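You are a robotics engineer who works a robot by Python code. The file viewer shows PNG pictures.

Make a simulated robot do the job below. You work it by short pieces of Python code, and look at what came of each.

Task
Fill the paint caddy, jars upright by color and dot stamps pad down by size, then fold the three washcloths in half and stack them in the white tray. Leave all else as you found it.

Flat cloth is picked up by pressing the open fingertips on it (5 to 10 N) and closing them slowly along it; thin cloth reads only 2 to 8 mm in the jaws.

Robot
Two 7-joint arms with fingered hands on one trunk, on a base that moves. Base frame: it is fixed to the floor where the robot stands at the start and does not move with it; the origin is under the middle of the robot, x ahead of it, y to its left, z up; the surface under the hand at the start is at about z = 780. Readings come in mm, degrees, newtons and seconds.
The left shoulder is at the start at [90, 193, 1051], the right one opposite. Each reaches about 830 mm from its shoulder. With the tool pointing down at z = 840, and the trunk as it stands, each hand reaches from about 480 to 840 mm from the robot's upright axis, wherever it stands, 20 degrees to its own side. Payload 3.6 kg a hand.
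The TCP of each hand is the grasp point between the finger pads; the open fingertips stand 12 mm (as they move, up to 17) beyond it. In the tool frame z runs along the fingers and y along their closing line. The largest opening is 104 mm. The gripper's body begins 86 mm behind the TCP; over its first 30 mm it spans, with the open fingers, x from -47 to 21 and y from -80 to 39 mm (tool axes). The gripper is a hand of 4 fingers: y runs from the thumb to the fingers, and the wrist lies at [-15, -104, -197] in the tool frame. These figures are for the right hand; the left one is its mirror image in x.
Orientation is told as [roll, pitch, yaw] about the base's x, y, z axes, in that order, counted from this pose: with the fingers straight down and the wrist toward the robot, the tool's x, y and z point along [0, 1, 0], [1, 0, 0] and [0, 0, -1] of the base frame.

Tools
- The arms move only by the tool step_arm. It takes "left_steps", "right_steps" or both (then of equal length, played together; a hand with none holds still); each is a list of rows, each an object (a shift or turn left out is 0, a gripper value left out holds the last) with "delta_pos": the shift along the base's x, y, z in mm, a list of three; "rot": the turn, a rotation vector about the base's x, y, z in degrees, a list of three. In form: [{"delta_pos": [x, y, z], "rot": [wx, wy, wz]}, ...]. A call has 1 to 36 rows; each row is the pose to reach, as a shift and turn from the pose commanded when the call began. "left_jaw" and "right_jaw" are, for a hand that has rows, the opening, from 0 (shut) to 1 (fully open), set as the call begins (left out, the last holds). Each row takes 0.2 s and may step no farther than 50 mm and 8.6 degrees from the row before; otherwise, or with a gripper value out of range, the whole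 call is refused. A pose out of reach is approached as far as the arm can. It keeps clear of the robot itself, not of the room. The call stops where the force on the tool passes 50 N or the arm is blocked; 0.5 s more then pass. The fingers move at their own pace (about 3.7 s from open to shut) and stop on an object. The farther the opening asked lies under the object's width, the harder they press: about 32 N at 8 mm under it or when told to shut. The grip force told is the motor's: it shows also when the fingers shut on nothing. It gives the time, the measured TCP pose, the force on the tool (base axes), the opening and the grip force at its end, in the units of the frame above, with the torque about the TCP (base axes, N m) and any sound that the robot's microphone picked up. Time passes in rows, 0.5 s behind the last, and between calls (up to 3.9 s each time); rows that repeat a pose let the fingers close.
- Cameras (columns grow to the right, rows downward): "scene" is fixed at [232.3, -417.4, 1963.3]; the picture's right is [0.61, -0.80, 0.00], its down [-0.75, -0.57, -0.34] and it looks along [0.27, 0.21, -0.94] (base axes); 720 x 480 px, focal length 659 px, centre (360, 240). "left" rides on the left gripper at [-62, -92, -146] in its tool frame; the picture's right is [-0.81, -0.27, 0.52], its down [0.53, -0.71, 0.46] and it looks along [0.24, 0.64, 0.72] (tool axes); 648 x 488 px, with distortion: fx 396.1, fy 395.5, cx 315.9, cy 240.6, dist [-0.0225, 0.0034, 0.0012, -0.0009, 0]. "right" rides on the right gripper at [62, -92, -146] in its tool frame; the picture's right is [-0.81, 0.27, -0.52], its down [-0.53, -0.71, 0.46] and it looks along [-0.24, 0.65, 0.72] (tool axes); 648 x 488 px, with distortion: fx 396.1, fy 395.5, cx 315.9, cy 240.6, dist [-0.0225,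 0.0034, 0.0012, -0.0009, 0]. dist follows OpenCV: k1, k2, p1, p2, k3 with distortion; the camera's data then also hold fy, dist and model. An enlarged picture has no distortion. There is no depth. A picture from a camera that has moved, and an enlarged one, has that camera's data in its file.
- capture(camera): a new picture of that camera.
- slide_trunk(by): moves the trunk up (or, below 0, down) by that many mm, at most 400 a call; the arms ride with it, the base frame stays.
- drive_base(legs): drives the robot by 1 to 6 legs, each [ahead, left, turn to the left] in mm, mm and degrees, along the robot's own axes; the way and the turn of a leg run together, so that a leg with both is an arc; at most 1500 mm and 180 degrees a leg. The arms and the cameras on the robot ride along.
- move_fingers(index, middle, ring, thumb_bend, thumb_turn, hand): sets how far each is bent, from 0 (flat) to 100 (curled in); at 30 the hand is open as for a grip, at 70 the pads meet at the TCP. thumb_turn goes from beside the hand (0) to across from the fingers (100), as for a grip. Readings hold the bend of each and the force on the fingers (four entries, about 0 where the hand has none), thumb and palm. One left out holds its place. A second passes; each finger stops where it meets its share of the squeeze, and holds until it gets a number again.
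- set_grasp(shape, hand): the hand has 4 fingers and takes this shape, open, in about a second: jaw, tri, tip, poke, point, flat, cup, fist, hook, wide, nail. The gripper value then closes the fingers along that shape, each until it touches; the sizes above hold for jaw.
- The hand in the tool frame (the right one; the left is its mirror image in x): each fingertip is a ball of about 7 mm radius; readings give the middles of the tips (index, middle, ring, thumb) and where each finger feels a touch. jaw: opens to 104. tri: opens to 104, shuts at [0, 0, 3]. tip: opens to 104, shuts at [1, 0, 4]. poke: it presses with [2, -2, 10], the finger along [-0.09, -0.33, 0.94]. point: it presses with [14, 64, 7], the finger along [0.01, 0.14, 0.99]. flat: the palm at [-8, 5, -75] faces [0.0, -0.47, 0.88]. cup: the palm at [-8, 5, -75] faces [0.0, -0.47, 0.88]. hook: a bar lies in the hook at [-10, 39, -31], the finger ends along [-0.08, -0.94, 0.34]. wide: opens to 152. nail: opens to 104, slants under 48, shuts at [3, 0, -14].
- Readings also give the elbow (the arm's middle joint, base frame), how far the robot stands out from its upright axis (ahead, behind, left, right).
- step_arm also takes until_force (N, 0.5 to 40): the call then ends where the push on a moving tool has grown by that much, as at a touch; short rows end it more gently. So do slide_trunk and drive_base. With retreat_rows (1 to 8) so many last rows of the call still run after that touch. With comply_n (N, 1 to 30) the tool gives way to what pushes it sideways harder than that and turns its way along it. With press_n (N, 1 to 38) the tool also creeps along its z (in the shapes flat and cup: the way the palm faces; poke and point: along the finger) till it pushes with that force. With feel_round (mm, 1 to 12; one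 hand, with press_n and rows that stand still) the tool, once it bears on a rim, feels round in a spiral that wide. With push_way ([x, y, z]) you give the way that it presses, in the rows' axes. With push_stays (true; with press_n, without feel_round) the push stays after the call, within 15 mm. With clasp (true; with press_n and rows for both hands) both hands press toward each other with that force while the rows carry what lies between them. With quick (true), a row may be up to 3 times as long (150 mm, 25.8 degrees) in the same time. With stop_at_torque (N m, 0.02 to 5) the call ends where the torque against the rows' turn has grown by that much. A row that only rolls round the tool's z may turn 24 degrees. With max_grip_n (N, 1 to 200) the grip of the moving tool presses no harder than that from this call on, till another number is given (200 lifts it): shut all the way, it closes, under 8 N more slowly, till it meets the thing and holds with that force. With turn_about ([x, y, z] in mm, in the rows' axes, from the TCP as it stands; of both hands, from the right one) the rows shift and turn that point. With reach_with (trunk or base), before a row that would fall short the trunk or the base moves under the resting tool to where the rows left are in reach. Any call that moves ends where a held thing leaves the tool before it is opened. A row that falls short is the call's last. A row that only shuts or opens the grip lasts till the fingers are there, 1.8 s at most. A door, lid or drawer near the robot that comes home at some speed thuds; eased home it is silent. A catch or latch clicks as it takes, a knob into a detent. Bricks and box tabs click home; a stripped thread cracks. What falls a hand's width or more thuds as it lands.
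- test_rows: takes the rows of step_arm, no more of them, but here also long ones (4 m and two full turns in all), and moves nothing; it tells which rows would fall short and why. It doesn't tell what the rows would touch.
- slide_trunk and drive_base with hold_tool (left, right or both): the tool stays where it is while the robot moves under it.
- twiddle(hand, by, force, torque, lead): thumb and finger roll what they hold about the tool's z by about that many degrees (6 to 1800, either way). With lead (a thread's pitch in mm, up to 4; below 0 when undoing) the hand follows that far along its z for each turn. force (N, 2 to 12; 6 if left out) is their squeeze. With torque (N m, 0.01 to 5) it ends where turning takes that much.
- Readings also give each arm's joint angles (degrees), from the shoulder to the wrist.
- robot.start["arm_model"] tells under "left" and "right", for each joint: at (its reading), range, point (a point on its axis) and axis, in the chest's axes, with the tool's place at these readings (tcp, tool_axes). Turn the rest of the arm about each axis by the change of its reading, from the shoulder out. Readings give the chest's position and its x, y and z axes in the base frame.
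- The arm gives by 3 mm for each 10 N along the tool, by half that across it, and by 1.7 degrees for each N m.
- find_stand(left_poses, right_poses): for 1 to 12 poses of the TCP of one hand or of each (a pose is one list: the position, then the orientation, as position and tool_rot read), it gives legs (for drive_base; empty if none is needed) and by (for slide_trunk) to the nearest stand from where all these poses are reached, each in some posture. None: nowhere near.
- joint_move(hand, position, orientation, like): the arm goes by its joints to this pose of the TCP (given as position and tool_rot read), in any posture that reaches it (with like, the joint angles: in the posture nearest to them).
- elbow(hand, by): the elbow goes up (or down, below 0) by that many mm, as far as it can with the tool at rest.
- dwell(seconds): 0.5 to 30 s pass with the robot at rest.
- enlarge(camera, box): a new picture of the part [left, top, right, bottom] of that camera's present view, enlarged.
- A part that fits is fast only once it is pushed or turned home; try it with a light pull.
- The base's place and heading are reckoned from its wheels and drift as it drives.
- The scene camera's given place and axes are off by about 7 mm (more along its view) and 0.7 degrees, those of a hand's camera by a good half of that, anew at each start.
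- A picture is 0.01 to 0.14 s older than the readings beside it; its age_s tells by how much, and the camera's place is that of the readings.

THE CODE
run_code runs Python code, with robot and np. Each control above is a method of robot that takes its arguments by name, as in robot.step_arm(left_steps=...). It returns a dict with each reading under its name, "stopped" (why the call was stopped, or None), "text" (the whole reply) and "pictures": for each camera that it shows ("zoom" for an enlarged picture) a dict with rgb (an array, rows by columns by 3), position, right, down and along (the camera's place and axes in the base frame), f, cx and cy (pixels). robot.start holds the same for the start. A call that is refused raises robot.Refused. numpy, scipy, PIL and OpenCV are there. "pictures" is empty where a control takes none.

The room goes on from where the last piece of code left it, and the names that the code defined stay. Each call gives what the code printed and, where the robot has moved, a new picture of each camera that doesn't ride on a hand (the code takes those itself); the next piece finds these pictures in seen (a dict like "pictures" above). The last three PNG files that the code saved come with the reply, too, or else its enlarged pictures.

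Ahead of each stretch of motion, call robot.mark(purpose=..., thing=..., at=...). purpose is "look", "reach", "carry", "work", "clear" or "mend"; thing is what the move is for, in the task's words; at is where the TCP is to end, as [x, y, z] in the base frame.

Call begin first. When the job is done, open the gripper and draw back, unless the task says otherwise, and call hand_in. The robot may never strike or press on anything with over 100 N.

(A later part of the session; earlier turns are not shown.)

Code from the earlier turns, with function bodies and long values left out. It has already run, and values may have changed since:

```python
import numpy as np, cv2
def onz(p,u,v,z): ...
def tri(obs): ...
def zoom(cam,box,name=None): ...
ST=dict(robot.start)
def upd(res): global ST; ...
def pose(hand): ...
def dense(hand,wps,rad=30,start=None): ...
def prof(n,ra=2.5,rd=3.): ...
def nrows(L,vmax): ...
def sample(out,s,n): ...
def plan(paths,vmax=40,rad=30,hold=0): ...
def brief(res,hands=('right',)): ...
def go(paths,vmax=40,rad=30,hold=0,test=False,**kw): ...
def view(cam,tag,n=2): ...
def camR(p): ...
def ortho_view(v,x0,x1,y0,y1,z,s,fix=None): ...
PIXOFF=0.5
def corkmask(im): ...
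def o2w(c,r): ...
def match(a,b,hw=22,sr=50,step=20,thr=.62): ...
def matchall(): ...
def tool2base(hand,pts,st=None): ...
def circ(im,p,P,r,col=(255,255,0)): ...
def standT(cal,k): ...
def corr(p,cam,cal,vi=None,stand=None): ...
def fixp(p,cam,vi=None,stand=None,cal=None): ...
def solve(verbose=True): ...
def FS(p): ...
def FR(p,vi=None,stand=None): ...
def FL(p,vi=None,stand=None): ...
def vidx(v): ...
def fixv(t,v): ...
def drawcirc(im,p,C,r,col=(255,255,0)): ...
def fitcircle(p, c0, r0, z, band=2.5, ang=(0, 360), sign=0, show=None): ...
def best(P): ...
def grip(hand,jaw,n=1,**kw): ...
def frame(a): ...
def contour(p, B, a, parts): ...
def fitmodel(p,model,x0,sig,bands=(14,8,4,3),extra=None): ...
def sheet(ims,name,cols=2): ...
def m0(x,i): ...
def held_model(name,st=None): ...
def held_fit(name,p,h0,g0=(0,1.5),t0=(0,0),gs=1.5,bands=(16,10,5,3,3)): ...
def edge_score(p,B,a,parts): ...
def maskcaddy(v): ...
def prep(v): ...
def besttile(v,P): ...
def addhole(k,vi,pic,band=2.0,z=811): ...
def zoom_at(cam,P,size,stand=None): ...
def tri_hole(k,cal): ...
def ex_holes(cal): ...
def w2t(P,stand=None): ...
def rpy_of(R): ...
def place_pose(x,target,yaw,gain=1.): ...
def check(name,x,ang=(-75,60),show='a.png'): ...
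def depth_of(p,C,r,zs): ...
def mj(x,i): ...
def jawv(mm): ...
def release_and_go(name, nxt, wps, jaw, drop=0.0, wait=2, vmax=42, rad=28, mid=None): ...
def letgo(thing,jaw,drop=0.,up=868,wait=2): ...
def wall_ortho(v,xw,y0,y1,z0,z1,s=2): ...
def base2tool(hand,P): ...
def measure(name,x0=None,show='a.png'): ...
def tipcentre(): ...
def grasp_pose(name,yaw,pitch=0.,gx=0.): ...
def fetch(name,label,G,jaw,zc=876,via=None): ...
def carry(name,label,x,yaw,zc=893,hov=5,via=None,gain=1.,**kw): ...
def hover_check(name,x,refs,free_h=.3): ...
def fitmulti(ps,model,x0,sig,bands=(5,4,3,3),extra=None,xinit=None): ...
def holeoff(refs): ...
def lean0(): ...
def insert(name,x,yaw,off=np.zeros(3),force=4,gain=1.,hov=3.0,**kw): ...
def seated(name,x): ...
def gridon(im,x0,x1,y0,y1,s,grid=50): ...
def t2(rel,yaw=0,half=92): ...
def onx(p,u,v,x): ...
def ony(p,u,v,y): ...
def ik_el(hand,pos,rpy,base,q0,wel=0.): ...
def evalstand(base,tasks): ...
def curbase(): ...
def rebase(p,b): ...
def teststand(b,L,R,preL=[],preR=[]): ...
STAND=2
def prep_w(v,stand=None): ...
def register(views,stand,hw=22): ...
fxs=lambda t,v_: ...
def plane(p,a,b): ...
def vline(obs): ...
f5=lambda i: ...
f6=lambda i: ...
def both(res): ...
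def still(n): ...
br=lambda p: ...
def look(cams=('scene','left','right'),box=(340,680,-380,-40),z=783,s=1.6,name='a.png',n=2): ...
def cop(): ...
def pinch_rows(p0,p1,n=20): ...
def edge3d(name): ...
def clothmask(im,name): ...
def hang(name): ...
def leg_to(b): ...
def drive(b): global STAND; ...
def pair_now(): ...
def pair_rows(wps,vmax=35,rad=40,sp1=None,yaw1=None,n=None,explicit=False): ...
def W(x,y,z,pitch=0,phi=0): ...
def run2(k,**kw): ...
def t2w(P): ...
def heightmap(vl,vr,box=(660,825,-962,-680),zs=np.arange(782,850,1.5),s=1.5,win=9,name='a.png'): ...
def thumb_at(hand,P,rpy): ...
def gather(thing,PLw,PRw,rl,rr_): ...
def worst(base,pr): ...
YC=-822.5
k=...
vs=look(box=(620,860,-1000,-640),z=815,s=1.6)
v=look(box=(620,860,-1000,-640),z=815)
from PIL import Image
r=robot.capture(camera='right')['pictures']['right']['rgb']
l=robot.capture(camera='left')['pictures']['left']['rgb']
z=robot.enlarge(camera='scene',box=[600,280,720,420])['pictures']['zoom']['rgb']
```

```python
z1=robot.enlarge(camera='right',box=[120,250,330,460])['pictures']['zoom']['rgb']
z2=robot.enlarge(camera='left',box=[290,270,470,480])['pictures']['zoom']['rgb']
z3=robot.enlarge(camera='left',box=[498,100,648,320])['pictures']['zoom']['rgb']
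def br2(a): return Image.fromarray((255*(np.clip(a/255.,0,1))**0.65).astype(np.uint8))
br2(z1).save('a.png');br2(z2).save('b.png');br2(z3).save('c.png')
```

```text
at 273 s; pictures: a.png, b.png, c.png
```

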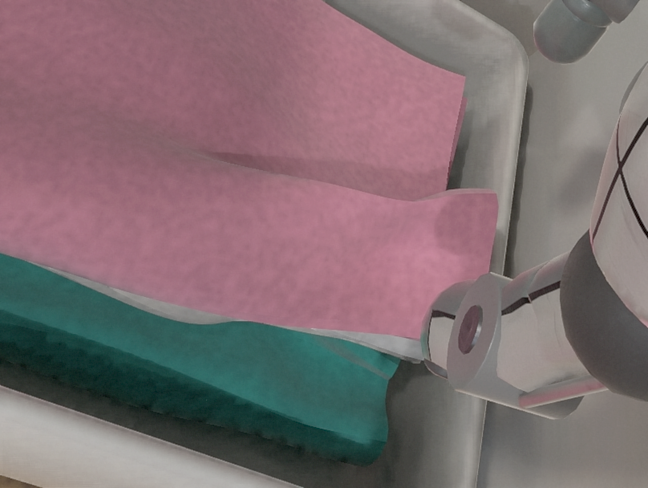

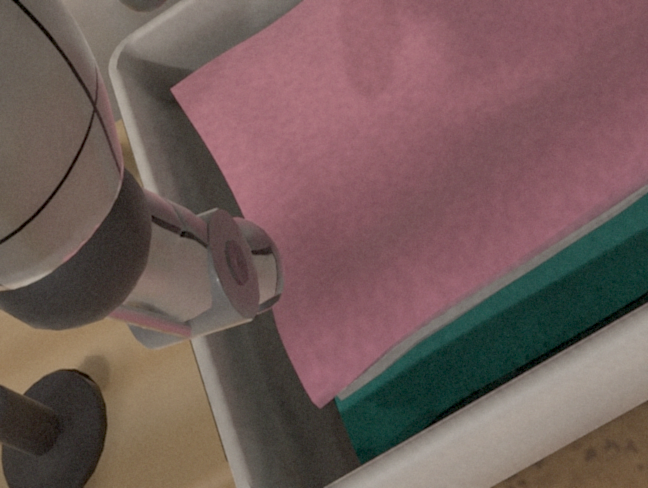

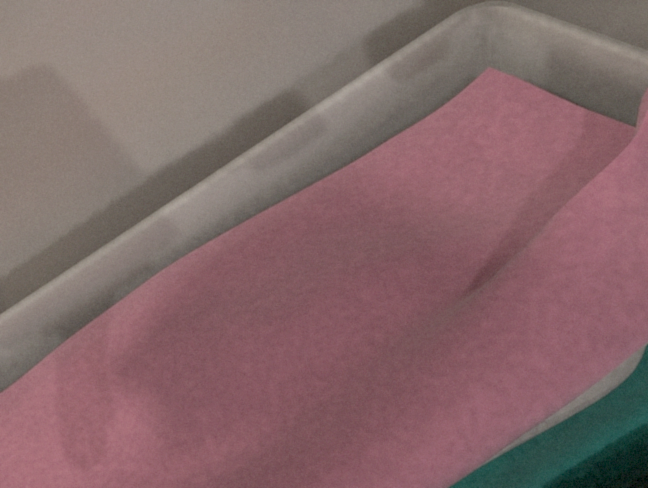

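```python
import inspect
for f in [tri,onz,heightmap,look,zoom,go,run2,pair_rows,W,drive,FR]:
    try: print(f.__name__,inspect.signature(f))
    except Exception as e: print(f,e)
pz=robot.enlarge(camera='right',box=[120,250,330,460])['pictures']['zoom']
pz=FR(pz,None,STAND)
print({k:(np.round(pz[k],3) if k!='rgb' else pz[k].shape) for k in pz if k in('position','right','down','along','f','cx','cy','rgb')})
def ray(p,u,v):
    d=np.array(p['along'])+np.array(p['right'])*(u-p['cx'])/p['f']+np.array(p['down'])*(v-p['cy'])/p['f']
    return np.array(p['position']),d/np.linalg.norm(d)
for nm,(u,v_) in dict(far=(465,76),valley=(447,188),peak=(497,195),near=(422,338),ridge_mid=(415,200),teal_corner=(385,455),teal_hump=(395,378)).items():
    o,d=ray(pz,u,v_)
    print(nm,[np.round(o+d*(y-o[1])/d[1]) for y in(-925,-935,-942,-950)])
```

```text
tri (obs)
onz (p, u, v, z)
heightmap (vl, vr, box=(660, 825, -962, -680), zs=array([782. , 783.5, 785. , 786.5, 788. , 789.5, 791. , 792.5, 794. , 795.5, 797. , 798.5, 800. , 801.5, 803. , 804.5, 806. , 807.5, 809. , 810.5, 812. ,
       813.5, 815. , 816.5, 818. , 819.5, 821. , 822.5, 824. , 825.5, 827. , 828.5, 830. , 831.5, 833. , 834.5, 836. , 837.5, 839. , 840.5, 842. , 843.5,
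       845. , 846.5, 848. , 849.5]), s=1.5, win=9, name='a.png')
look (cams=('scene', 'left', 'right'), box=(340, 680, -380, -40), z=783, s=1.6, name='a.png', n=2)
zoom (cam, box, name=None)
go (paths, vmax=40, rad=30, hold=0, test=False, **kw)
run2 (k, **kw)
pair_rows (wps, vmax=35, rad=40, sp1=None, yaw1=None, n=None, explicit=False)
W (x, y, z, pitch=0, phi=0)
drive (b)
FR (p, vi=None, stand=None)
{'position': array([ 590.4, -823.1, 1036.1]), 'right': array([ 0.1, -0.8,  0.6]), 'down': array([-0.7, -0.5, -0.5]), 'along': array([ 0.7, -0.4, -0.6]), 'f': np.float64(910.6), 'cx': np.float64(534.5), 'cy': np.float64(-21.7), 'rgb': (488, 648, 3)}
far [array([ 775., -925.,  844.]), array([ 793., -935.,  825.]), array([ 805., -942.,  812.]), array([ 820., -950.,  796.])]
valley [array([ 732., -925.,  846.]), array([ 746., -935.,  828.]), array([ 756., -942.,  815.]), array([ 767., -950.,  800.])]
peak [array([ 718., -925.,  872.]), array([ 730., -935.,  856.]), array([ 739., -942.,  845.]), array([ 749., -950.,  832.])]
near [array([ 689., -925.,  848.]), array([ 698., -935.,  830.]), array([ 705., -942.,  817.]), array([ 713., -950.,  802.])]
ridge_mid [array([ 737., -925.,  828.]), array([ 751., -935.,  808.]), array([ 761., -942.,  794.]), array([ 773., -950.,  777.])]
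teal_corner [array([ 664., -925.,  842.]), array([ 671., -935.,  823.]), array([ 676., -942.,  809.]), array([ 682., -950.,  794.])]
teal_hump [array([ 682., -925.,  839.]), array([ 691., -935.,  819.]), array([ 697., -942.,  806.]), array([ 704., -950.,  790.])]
at 273 s; pictures: 1295_zoom.png
```

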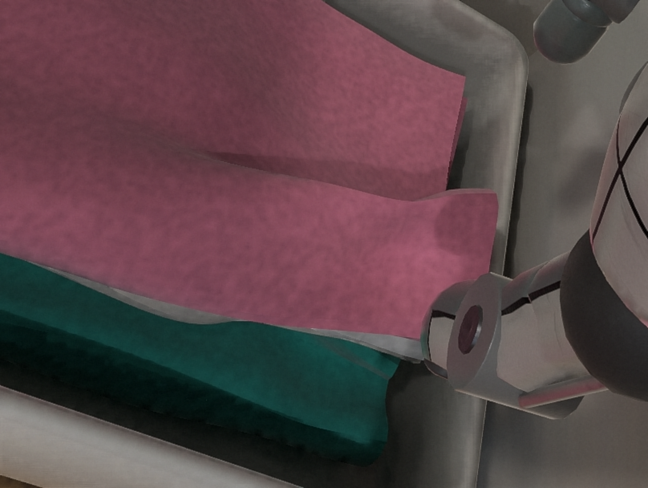

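```python
pl=FL(robot.enlarge(camera='left',box=[498,100,648,320])['pictures']['zoom'],None,STAND)
def proj(p,X):
    d=np.array(X,float)-np.array(p['position']); a=d@np.array(p['along'])
    return p['cx']+p['f']*(d@np.array(p['right']))/a, p['cy']+p['f']*(d@np.array(p['down']))/a
crL=np.array([(465,297),(520,245),(570,198),(610,165),(637,127),(642,95)],float)
crR=np.array([(205,153),(250,165),(300,178),(360,190),(415,200),(445,190),(470,189),(497,195)],float)
def dens(c,n=60):
    t=np.linspace(0,len(c)-1,n); return np.c_[np.interp(t,range(len(c)),c[:,0]),np.interp(t,range(len(c)),c[:,1])]
for u,v_ in crL:
    o1,d1=ray(pl,u,v_); best=None
    for a,b in dens(crR,200):
        o2,d2=ray(pz,a,b)
        s=np.linalg.lstsq(np.c_[d1,-d2],o2-o1,rcond=None)[0]
        e=np.linalg.norm(o1+d1*s[0]-o2-d2*s[1])
        if best is None or e<best[0]: best=(e,o1+d1*s[0],a,b)
    print((u,v_),np.round(best[0],1),np.round(best[1]),round(best[2]),round(best[3]))
print(ST['text'] if 'text' in ST else ST.keys())
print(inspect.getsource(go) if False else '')
print(pose('right'),pose('left'),curbase())
print(np.round(t2w(pose('right')[0]),1))
```

```text
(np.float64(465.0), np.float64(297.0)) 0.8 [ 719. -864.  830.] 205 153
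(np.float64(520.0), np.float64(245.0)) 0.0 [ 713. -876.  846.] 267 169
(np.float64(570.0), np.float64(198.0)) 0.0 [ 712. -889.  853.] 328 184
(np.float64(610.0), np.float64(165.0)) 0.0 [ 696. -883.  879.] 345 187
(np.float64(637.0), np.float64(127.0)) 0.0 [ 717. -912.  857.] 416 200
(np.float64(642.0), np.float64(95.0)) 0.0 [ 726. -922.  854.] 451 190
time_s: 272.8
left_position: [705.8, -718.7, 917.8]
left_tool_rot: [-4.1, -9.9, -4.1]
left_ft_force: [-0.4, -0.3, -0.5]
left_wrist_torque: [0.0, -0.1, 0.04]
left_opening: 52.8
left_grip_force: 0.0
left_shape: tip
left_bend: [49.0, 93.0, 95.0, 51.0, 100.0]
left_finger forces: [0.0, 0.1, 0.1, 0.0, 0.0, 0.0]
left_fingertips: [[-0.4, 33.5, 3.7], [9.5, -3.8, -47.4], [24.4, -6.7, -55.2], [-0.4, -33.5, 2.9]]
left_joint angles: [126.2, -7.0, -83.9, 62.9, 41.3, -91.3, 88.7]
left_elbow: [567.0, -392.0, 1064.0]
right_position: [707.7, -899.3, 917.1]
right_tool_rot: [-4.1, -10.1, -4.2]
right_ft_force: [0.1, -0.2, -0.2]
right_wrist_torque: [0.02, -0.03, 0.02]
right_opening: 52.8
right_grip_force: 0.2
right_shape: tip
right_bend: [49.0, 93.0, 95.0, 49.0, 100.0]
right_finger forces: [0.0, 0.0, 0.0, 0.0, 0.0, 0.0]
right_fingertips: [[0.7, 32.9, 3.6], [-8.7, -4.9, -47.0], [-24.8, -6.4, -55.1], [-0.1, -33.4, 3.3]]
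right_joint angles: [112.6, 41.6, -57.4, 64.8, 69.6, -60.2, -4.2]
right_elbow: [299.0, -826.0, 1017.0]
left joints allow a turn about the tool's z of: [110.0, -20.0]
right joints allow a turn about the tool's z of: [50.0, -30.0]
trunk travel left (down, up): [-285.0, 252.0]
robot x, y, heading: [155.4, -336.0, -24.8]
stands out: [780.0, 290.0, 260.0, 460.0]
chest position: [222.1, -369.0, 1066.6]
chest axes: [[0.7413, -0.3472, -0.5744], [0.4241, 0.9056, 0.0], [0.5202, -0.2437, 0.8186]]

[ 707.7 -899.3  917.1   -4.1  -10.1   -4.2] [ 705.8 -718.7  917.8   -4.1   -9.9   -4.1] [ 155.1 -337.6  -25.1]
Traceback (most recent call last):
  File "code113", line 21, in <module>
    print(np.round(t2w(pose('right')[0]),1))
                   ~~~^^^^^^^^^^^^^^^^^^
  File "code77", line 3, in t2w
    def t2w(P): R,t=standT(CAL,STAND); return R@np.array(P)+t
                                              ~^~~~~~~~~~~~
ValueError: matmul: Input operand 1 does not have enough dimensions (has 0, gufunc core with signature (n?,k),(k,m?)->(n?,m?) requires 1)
at 273 s; pictures: 1296_zoom.png
```

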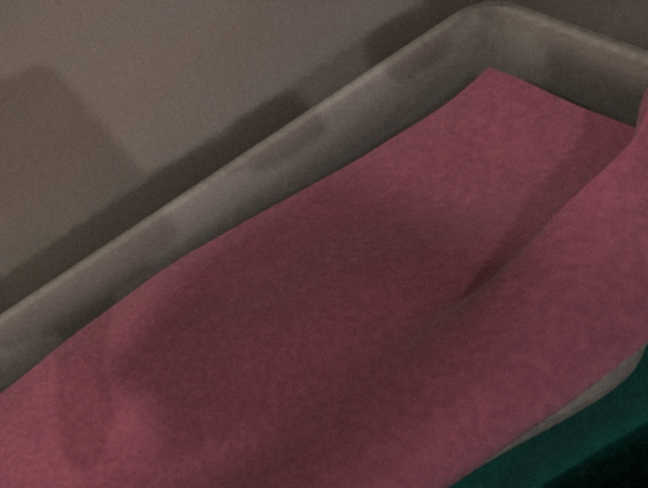

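```python
print(t2w(pose('right')[:3]),t2w(pose('left')[:3]))
vl=FL(robot.enlarge(camera='left',box=[418,90,648,380])['pictures']['zoom'],None,STAND)
vr=FR(robot.enlarge(camera='right',box=[0,150,310,450])['pictures']['zoom'],None,STAND)
try:
    H=heightmap(vl,vr,box=(660,825,-962,-760),zs=np.arange(790,866,1.5),s=1.5,win=13,name='a.png')
    print(type(H), [getattr(h,'shape',None) for h in H] if isinstance(H,tuple) else getattr(H,'shape',None))
except Exception as e:
    import traceback; traceback.print_exc()
```

```text
[ 696.3 -903.9  917.1] [ 696.8 -723.3  917.8]
Traceback (most recent call last):
  File "code114", line 6, in <module>
    H=heightmap(vl,vr,box=(660,825,-962,-760),zs=np.arange(790,866,1.5),s=1.5,win=13,name='a.png')
  File "code84", line 8, in heightmap
    a,ia=prepg(vl,z); b,ib=prepg(vr,z); f=lambda q:cv2.GaussianBlur(q,(0,0),win*.6)
         ~~~~~^^^^^^
  File "code84", line 5, in prepg
    im,ok=ortho_view(v,*box,z,s,fix=fxs); g=np.log(im[...,1].astype(np.float32)+10); g=cv2.GaussianBlur(g,(0,0),.9)-cv2.GaussianBlur(g,(0,0),3.5); return g,im
          ~~~~~~~~~~^^^^^^^^^^^^^^^^^^^^
  File "code10", line 9, in ortho_view
    for t in v['tiles']:
             ~^^^^^^^^^
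KeyError: 'tiles'
at 273 s; pictures: 1297_zoom.png, 1298_zoom.png
```

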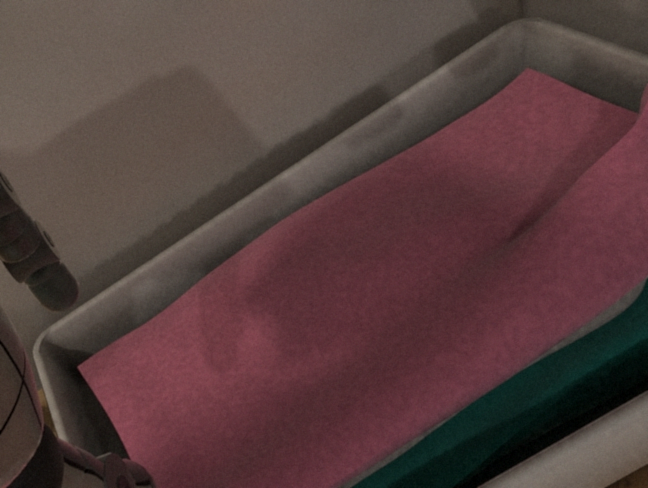

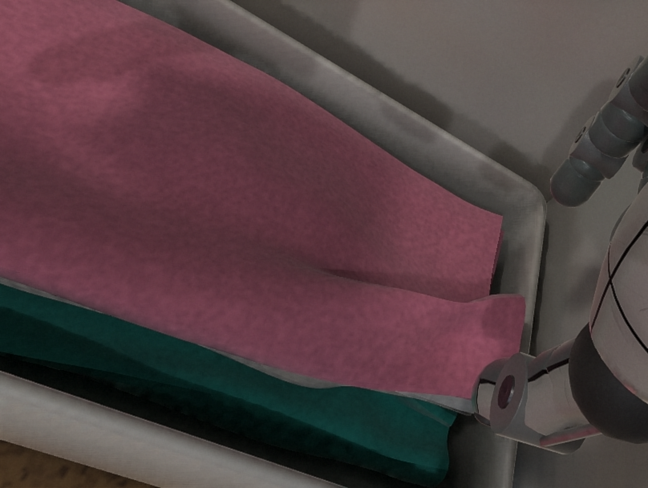

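```python
print(type(v), v.keys() if isinstance(v,dict) else len(v))
vv=v if isinstance(v,dict) else dict(zip(('scene','left','right'),v))
H=heightmap(vv['left'],vv['right'],box=(660,825,-962,-720),zs=np.arange(790,866,1.5),s=1.5,win=13,name='a.png')
print(type(H), [getattr(h,'shape',None) for h in H] if isinstance(H,tuple) else getattr(H,'shape',None))
```

```text
<class 'dict'> dict_keys(['scene', 'left', 'right'])
Traceback (most recent call last):
  File "code115", line 4, in <module>
    H=heightmap(vv['left'],vv['right'],box=(660,825,-962,-720),zs=np.arange(790,866,1.5),s=1.5,win=13,name='a.png')
  File "code84", line 8, in heightmap
    a,ia=prepg(vl,z); b,ib=prepg(vr,z); f=lambda q:cv2.GaussianBlur(q,(0,0),win*.6)
         ~~~~~^^^^^^
  File "code84", line 5, in prepg
    im,ok=ortho_view(v,*box,z,s,fix=fxs); g=np.log(im[...,1].astype(np.float32)+10); g=cv2.GaussianBlur(g,(0,0),.9)-cv2.GaussianBlur(g,(0,0),3.5); return g,im
          ~~~~~~~~~~^^^^^^^^^^^^^^^^^^^^
  File "code10", line 11, in ortho_view
    uv=proj(p,PP).reshape(H,W,2).astype(np.float32)-PIXOFF
       ^^^^^^^^^^^^^^^^^^
AttributeError: 'tuple' object has no attribute 'reshape'
at 273 s; pictures: none, as the robot has not moved
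```

```python
def proj(p,X):
    X=np.asarray(X,float); d=X.reshape(-1,3)-np.array(p['position']); a=d@np.array(p['along'])
    a=np.where(a>1e-6,a,np.nan)
    uv=np.c_[p['cx']+p['f']*(d@np.array(p['right']))/a, p['cy']+p['f']*(d@np.array(p['down']))/a]
    uv=np.nan_to_num(uv,nan=-1e4)
    return uv[0] if X.ndim==1 else uv
H=heightmap(vv['left'],vv['right'],box=(660,825,-962,-720),zs=np.arange(790,866,1.5),s=1.5,win=13,name='a.png')
print(type(H), [getattr(h,'shape',None) for h in H] if isinstance(H,tuple) else getattr(H,'shape',None))
```

```text
<class 'function'> None
at 273 s; pictures: a.png
```

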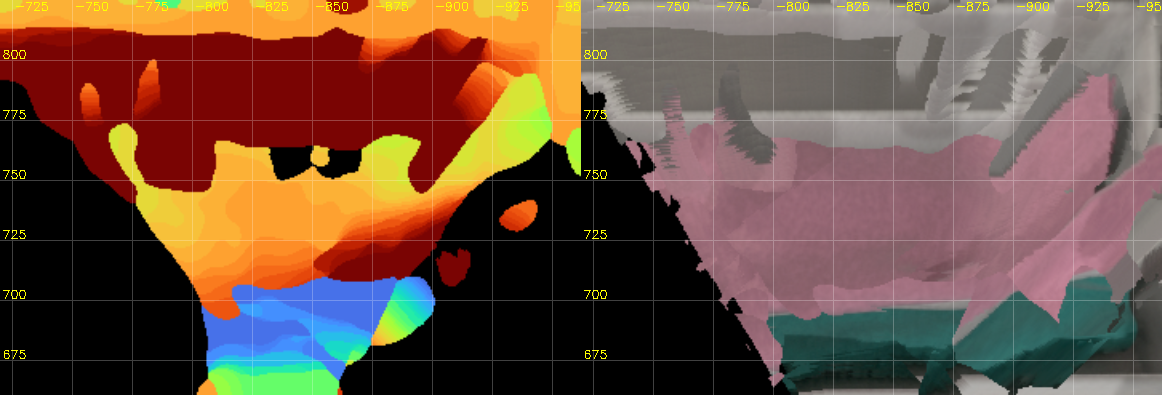

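```python
import cv2
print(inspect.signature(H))
def tex(p):
    g=np.log(p['rgb'][...,0].astype(np.float32)+p['rgb'][...,1]+10)
    return cv2.GaussianBlur(g,(0,0),1.2)-cv2.GaussianBlur(g,(0,0),5)
gl,gr=tex(vl),tex(vr)
def samp(g,p,P):
    uv=proj(p,P).astype(np.float32)-np.float32(PIXOFF)
    return cv2.remap(g,uv[:,0][None],uv[:,1][None],cv2.INTER_LINEAR)[0]
def depth(x,y,r=9):
    a,b=np.meshgrid(np.arange(-r,r+.1,.75),np.arange(-r*1.5,r*1.5+.1,.75)); a=a.ravel();b=b.ravel()
    best=(-1,0,0)
    for sl in(-.6,-.3,0,.3,.6,.9):
      for dx in(-1.5,0,1.5):
        for z in np.arange(800,860,1.):
            P=np.c_[x+a,y+b,z+sl*a]
            A=samp(gl,vl,P);B=samp(gr,vr,P+[dx,0,0])
            A=np.clip(A-A.mean(),-.03,.03);B=np.clip(B-B.mean(),-.03,.03)
            c=(A@B)/np.sqrt((A@A)*(B@B)+1e-12)
            if c>best[0]:best=(c,z,sl)
    return best
for y in(-800,-830,-860,-885):
    print(y,[(x,)+tuple(np.round(depth(x,y),2).tolist()) for x in(692,705,720,740,760,780)])
```

```text
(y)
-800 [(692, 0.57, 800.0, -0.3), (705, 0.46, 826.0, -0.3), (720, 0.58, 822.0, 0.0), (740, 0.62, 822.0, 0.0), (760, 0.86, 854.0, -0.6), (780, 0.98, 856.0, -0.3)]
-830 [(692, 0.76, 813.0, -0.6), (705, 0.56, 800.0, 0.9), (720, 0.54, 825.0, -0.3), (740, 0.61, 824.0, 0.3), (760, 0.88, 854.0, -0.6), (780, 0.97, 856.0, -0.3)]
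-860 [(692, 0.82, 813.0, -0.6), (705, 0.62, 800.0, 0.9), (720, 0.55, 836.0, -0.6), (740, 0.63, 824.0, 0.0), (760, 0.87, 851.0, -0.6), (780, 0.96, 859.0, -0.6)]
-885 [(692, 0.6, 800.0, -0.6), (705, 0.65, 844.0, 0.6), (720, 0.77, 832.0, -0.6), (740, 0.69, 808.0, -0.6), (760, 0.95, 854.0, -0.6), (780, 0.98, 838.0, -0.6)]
at 273 s; pictures: none, as the robot has not moved
```

```python
def line_rows(hand,wps,step):
    p0=pose(hand)[:3]; pts=[p0]+[w2t(np.array(w,float)) for w in wps]; rows=[]
    for a,b in zip(pts[:-1],pts[1:]):
        n=max(1,int(np.ceil(np.linalg.norm(b-a)/step)))
        for i in range(1,n+1): rows.append({'delta_pos':[float(x) for x in a+(b-a)*i/n-p0]})
    return rows
rows=line_rows('right',[(729,-903,881)],4.5)
print(len(rows),robot.test_rows(right_steps=line_rows('right',[(729,-903,881),(708,-903,828)],20))['text'])
robot.mark(purpose='reach',thing='washcloths',at=[float(x) for x in w2t(np.array([729,-903,881.]))])
robot.set_grasp(shape='jaw',hand='right')
r=robot.step_arm(right_steps=rows,right_jaw=0.05); upd(r)
print(r['stopped'],r['right_position'],r['right_opening'],r['right_ft_force'],r['right_elbow'],r['right_fingertips'])
```

```text
11 every row is in reach
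right fingertips at the last pose, as now bent (base frame): [[753.0, -901.0, 830.0], [707.0, -903.0, 874.0], [702.0, -918.0, 883.0], [687.0, -896.0, 819.0]]
None [741.1, -898.3, 880.7] 4.5 [-0.1, 0.1, -0.5] [331.0, -805.0, 1007.0] [[6.2, 10.1, 4.3], [-11.1, 8.1, 3.9], [-26.8, 10.0, 0.5], [-0.1, -11.2, 3.1]]
at 276 s; pictures: scene
```

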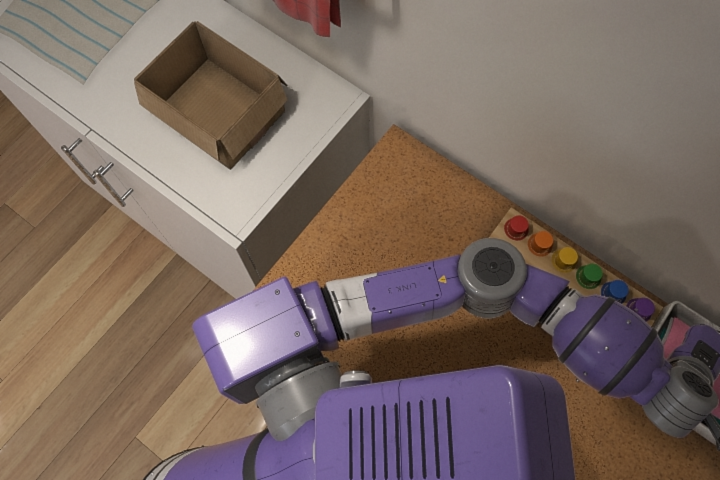

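```python
c=robot.capture(camera='right'); print(c.get('right_opening'),c.get('right_fingertips'),c.get('right_ft_force'))
z1=robot.enlarge(camera='right',box=[120,180,400,440])['pictures']['zoom']['rgb']
z3=robot.enlarge(camera='left',box=[468,20,648,320])['pictures']['zoom']['rgb']
br2(z1).save('a.png');br2(z3).save('b.png')
```

```text
None None None
at 276 s; pictures: a.png, b.png
```

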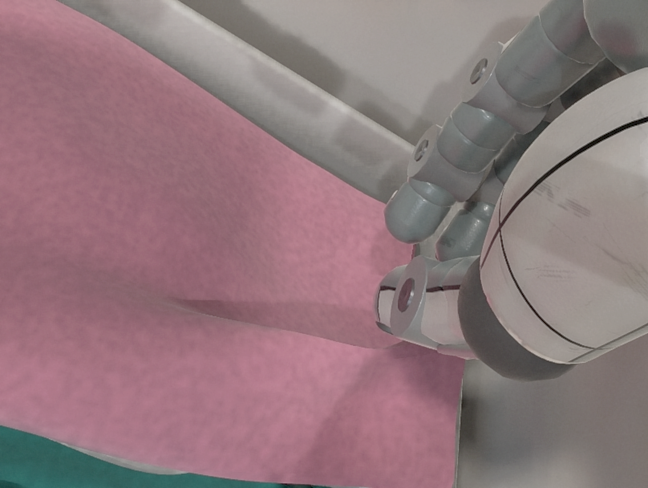

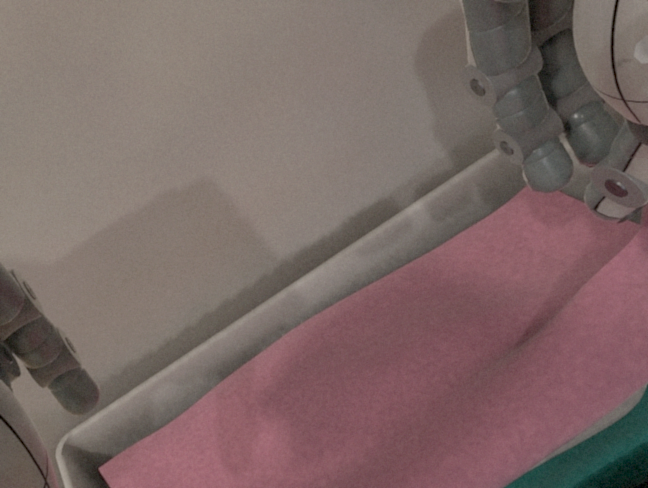

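```python
p2=FR(robot.enlarge(camera='right',box=[120,250,380,488])['pictures']['zoom'],None,STAND)
br2(p2['rgb']).save('a.png')
def tri2(pa,a,pb,b):
    o1,d1=ray(pa,*a);o2,d2=ray(pb,*b)
    s=np.linalg.lstsq(np.c_[d1,-d2],o2-o1,rcond=None)[0]
    return np.round((o1+d1*s[0]+o2+d2*s[1])/2),round(float(np.linalg.norm(o1+d1*s[0]-o2-d2*s[1])),1)
for nm,(u,v_) in dict(peak=(497,195),near=(422,338),notch=(415,200),c1=(300,178)).items():
    o,d=ray(pz,u,v_)
    print(nm,[(z,np.round(o+d*(z-o[2])/d[2])[:2].tolist(),np.round(proj(p2,o+d*(z-o[2])/d[2])).tolist()) for z in(820,830,840,850,860)])
```

```text
peak [(820, [758.0, -958.0], [483.0, 217.0]), (830, [751.0, -951.0], [486.0, 219.0]), (840, [743.0, -945.0], [490.0, 222.0]), (850, [735.0, -939.0], [494.0, 225.0]), (860, [727.0, -933.0], [499.0, 229.0])]
near [(820, [704.0, -940.0], [415.0, 380.0]), (830, [698.0, -935.0], [418.0, 385.0]), (840, [693.0, -930.0], [422.0, 391.0]), (850, [688.0, -924.0], [426.0, 397.0]), (860, [683.0, -919.0], [431.0, 404.0])]
notch [(820, [743.0, -929.0], [402.0, 226.0]), (830, [736.0, -924.0], [405.0, 229.0]), (840, [728.0, -919.0], [408.0, 232.0]), (850, [721.0, -914.0], [411.0, 236.0]), (860, [714.0, -909.0], [416.0, 240.0])]
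c1 [(820, [732.0, -893.0], [284.0, 207.0]), (830, [726.0, -890.0], [285.0, 210.0]), (840, [719.0, -886.0], [288.0, 214.0]), (850, [712.0, -883.0], [290.0, 217.0]), (860, [706.0, -880.0], [293.0, 222.0])]
at 276 s; pictures: a.png
```

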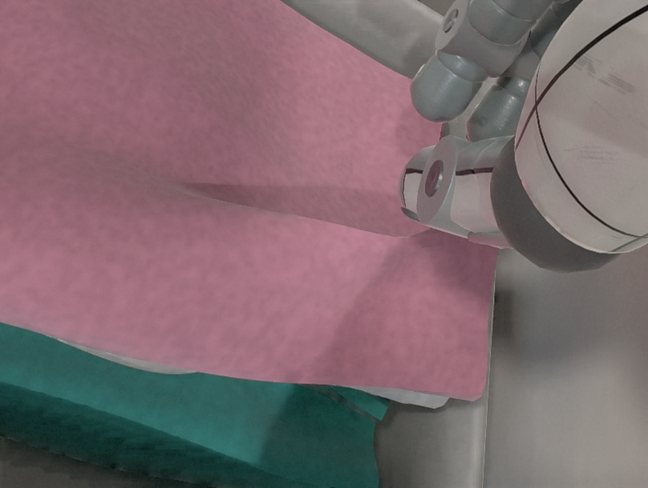

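```python
for nm,(u,v_) in dict(pinkcorner=(483,400),grey=(440,407),teal=(385,415)).items():
    o,d=ray(p2,u,v_); print(nm,[np.round(o+d*(y-o[1])/d[1]).tolist() for y in(-930,-936,-942)])
robot.mark(purpose='work',thing='washcloths',at=[float(x) for x in w2t(np.array([703,-906,826.]))])
rows=line_rows('right',[(722,-905,863),(706,-906,834),(703,-906,824)],4.0)
r=robot.step_arm(right_steps=rows,until_force=4); upd(r)
print(r['stopped'],np.round(t2w(r['right_position']),1),r['right_ft_force'],r['right_finger forces'],r['right_elbow'])
z1=robot.enlarge(camera='right',box=[60,180,400,488])['pictures']['zoom']['rgb']
z3=robot.enlarge(camera='left',box=[448,60,648,360])['pictures']['zoom']['rgb']
br2(z1).save('a.png');br2(z3).save('b.png')
```

```text
pinkcorner [[686.0, -930.0, 862.0], [690.0, -936.0, 854.0], [693.0, -942.0, 847.0]]
grey [[688.0, -930.0, 847.0], [692.0, -936.0, 838.0], [695.0, -942.0, 830.0]]
teal [[691.0, -930.0, 825.0], [695.0, -936.0, 815.0], [699.0, -942.0, 805.0]]
None [ 703.1 -905.   825.8] [0.5, 0.5, 2.2] [0.1, 0.0, 0.1, 0.1, 0.0, 0.1] [298.0, -819.0, 979.0]
at 280 s; pictures: scene, a.png, b.png
```

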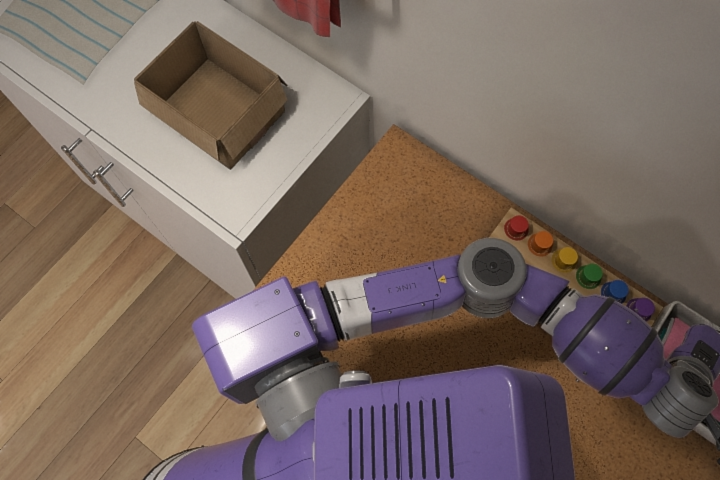

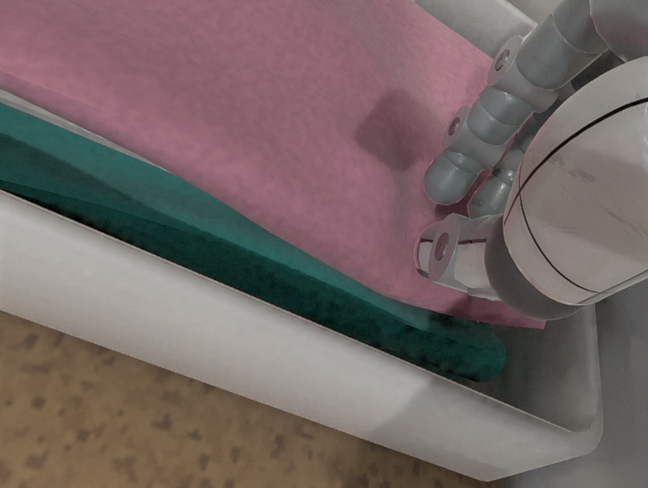

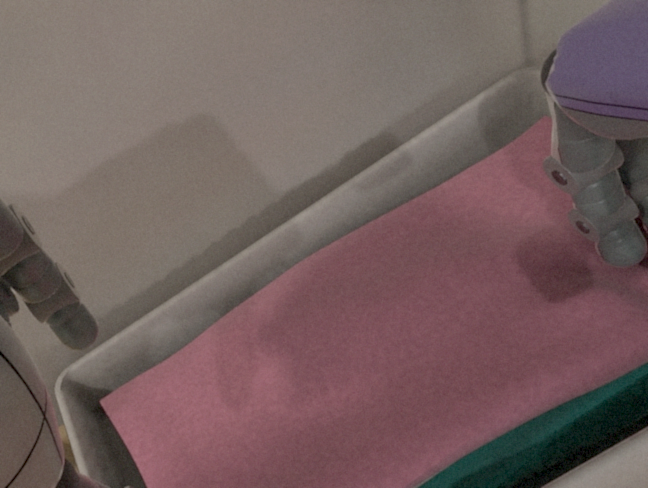

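```python
robot.mark(purpose='clear',thing='washcloths',at=[float(x) for x in w2t(np.array([703,-900,917.]))])
p0=pose('right')[:3]; tgt=w2t(np.array([703,-900,917.]))
rows=[{'delta_pos':[float(x) for x in (tgt-p0)*f]} for f in(.07,.18,.35,.58,.82,1.0)]
r=robot.step_arm(right_steps=rows); upd(r)
print(r['stopped'],np.round(t2w(r['right_position']),1),r['right_ft_force'],r['right_elbow'])
p3=FR(robot.enlarge(camera='right',box=[60,200,360,488])['pictures']['zoom'],None,STAND)
z3=robot.enlarge(camera='left',box=[300,80,648,480])['pictures']['zoom']['rgb']
br2(p3['rgb']).save('a.png');br2(z3).save('b.png')
```

```text
None [ 702.6 -901.   915.6] [-0.1, 0.4, -0.5] [305.0, -823.0, 1016.0]
at 282 s; pictures: scene, a.png, b.png
```

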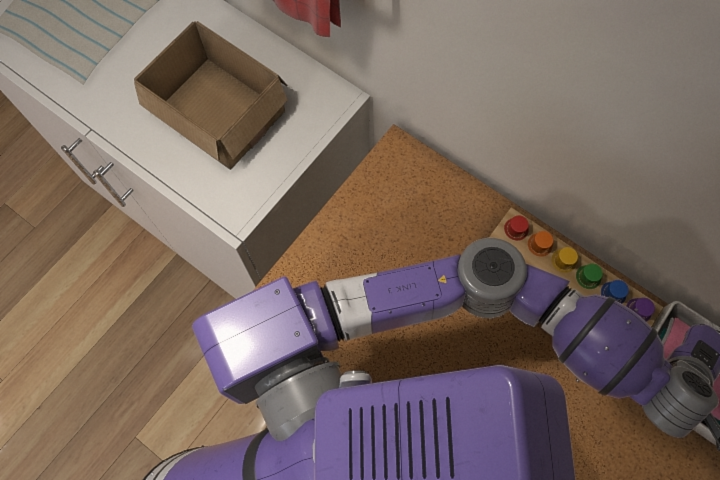

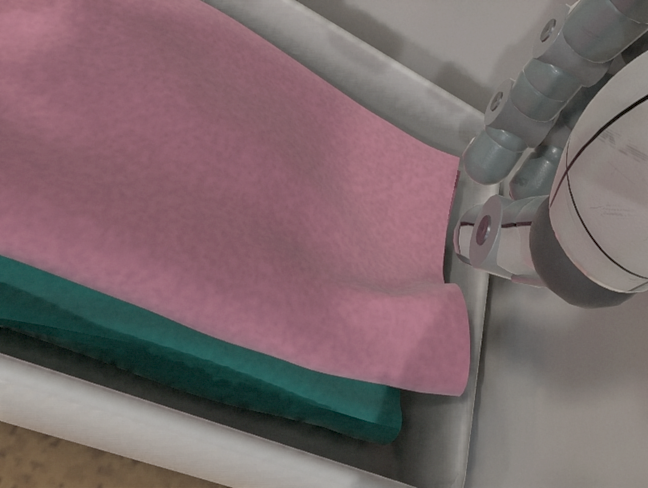

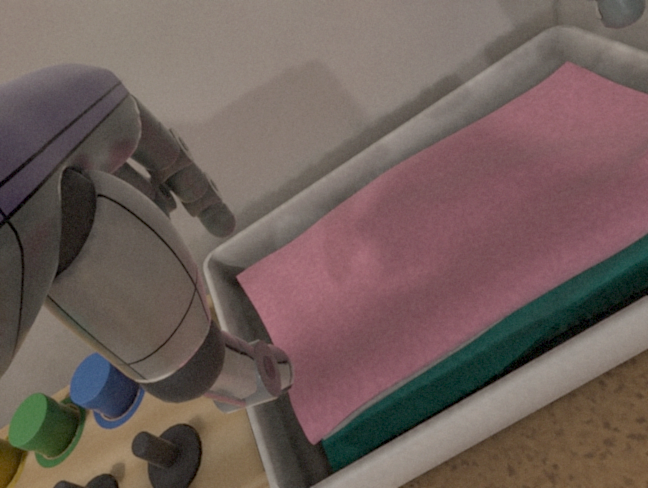

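```python
for nm,(u,v_) in dict(far=(458,157),valley=(444,280),crest=(460,287),mid=(469,340),corner=(463,395),teal=(398,438)).items():
    o,d=ray(p3,u,v_); print(nm,[np.round(o+d*(y-o[1])/d[1]).tolist() for y in(-930,-936,-942)])
v2=look(box=(620,860,-1000,-640),z=823)
print(curbase(),ST['left_position'],ST['right_position'])
```

```text
far [[781.0, -930.0, 835.0], [791.0, -936.0, 824.0], [801.0, -942.0, 813.0]]
valley [[719.0, -930.0, 842.0], [725.0, -936.0, 831.0], [732.0, -942.0, 821.0]]
crest [[711.0, -930.0, 853.0], [718.0, -936.0, 844.0], [724.0, -942.0, 834.0]]
mid [[689.0, -930.0, 864.0], [695.0, -936.0, 854.0], [700.0, -942.0, 845.0]]
corner [[673.0, -930.0, 865.0], [677.0, -936.0, 855.0], [681.0, -942.0, 846.0]]
teal [[668.0, -930.0, 830.0], [672.0, -936.0, 819.0], [676.0, -942.0, 808.0]]
[ 155.  -337.5  -25.1] [705.9, -718.7, 917.7] [714.0, -896.3, 915.6]
at 282 s; pictures: a.png
```

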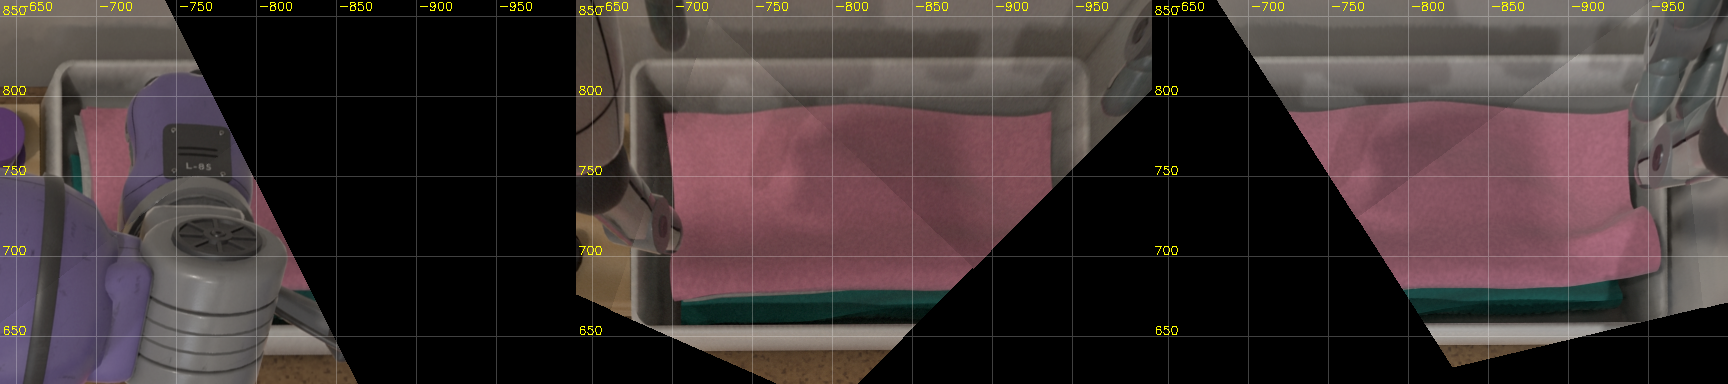

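```python
robot.mark(purpose='clear',thing='washcloths',at=[605.,-795.,950.])
rows=[{'delta_pos':[0,0,z]} for z in(8,20,30,35)]
print(robot.test_rows(left_steps=rows,right_steps=rows)['text'][:200])
r=robot.step_arm(left_steps=rows,right_steps=rows,left_jaw=1.0,right_jaw=1.0); upd(r)
print(r['stopped'],r['right_elbow'])
r=drive([44,-310,-20])
print(curbase(),ST['left_position'],ST['right_position'],ST['right_elbow'],ST['left_opening'],ST['right_opening'],ST.get('stopped'))
za=robot.enlarge(camera='scene',box=[470,190,680,380])['pictures']['zoom']['rgb']
zb=robot.enlarge(camera='scene',box=[600,280,720,420])['pictures']['zoom']['rgb']
Image.fromarray(za.astype(np.uint8)).save('a.png');Image.fromarray(zb.astype(np.uint8)).save('b.png')
r_=robot.capture(camera='right')['pictures']['right']['rgb']; l_=robot.capture(camera='left')['pictures']['left']['rgb']
br2(np.hstack([l_,r_])).save('c.png')
```

```text
every row is in reach
left fingertips at the last pose, as now bent (base frame): [[739.0, -721.0, 954.0], [695.0, -705.0, 997.0], [692.0, -688.0, 1003.0], [673.0, -716.0, 943.0]]
right fingertips at 
None [311.0, -821.0, 1034.0]
leg [-112.7, -17.1, 5.1] -> [  43.2 -310.8  -19.9] None elbows [456.0, -328.0, 1092.0] [242.0, -778.0, 1034.0] [820.0, 290.0, 260.0, 450.0]
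t=285.1 left [626.7, -640.4, 952.5] [-4.1, -9.9, 1.0] F [0.0, -0.3, -0.2] open 102.9 grip 0.0 ff [0.0, 0.0, 0.0, 0.0, 0.0, 0.0] stopped None
t=285.1 right [650.7, -816.9, 950.5] [-4.1, -10.1, 0.9] F [0.0, 0.0, -0.4] open 97.6 grip 0.1 ff [0.0, 0.1, 0.1, 0.0, 0.0, 0.0] stopped None
[  43.2 -310.8  -19.9] [626.7, -640.4, 952.5] [650.7, -816.9, 950.5] [242.0, -778.0, 1034.0] 102.9 97.6 None
at 286 s; pictures: scene, a.png, b.png, c.png
```

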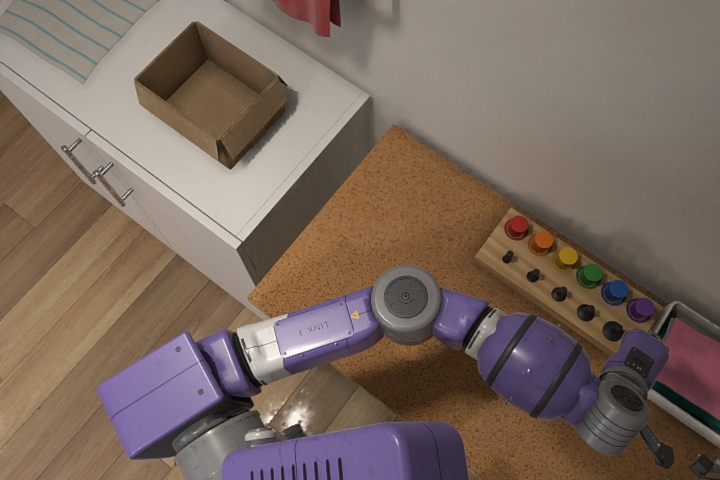

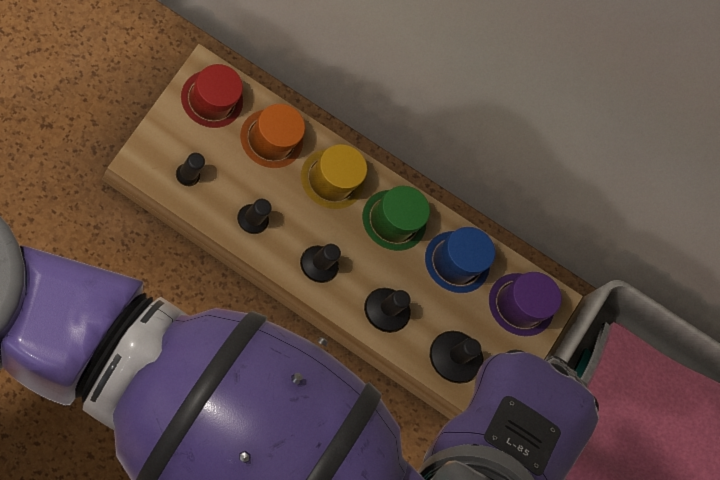

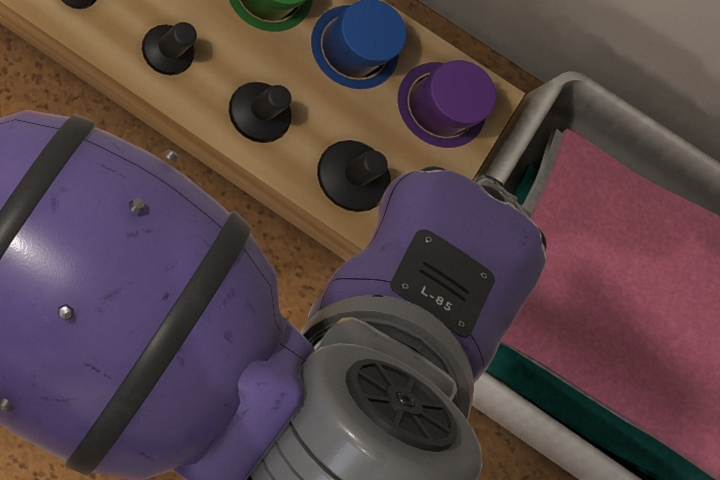

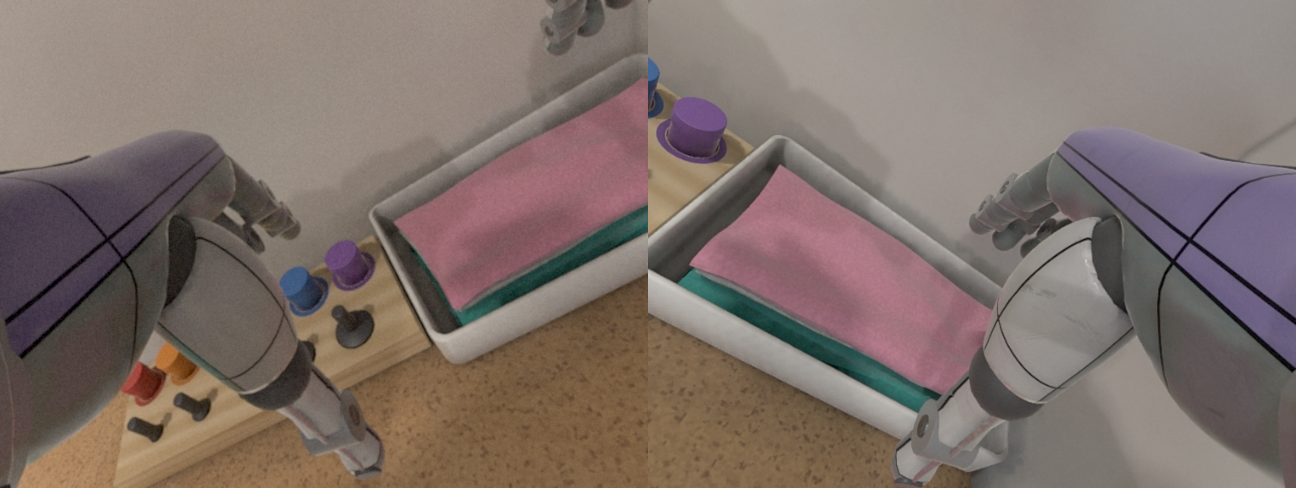

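Request:
hand_in()

```text
Handed in.
```

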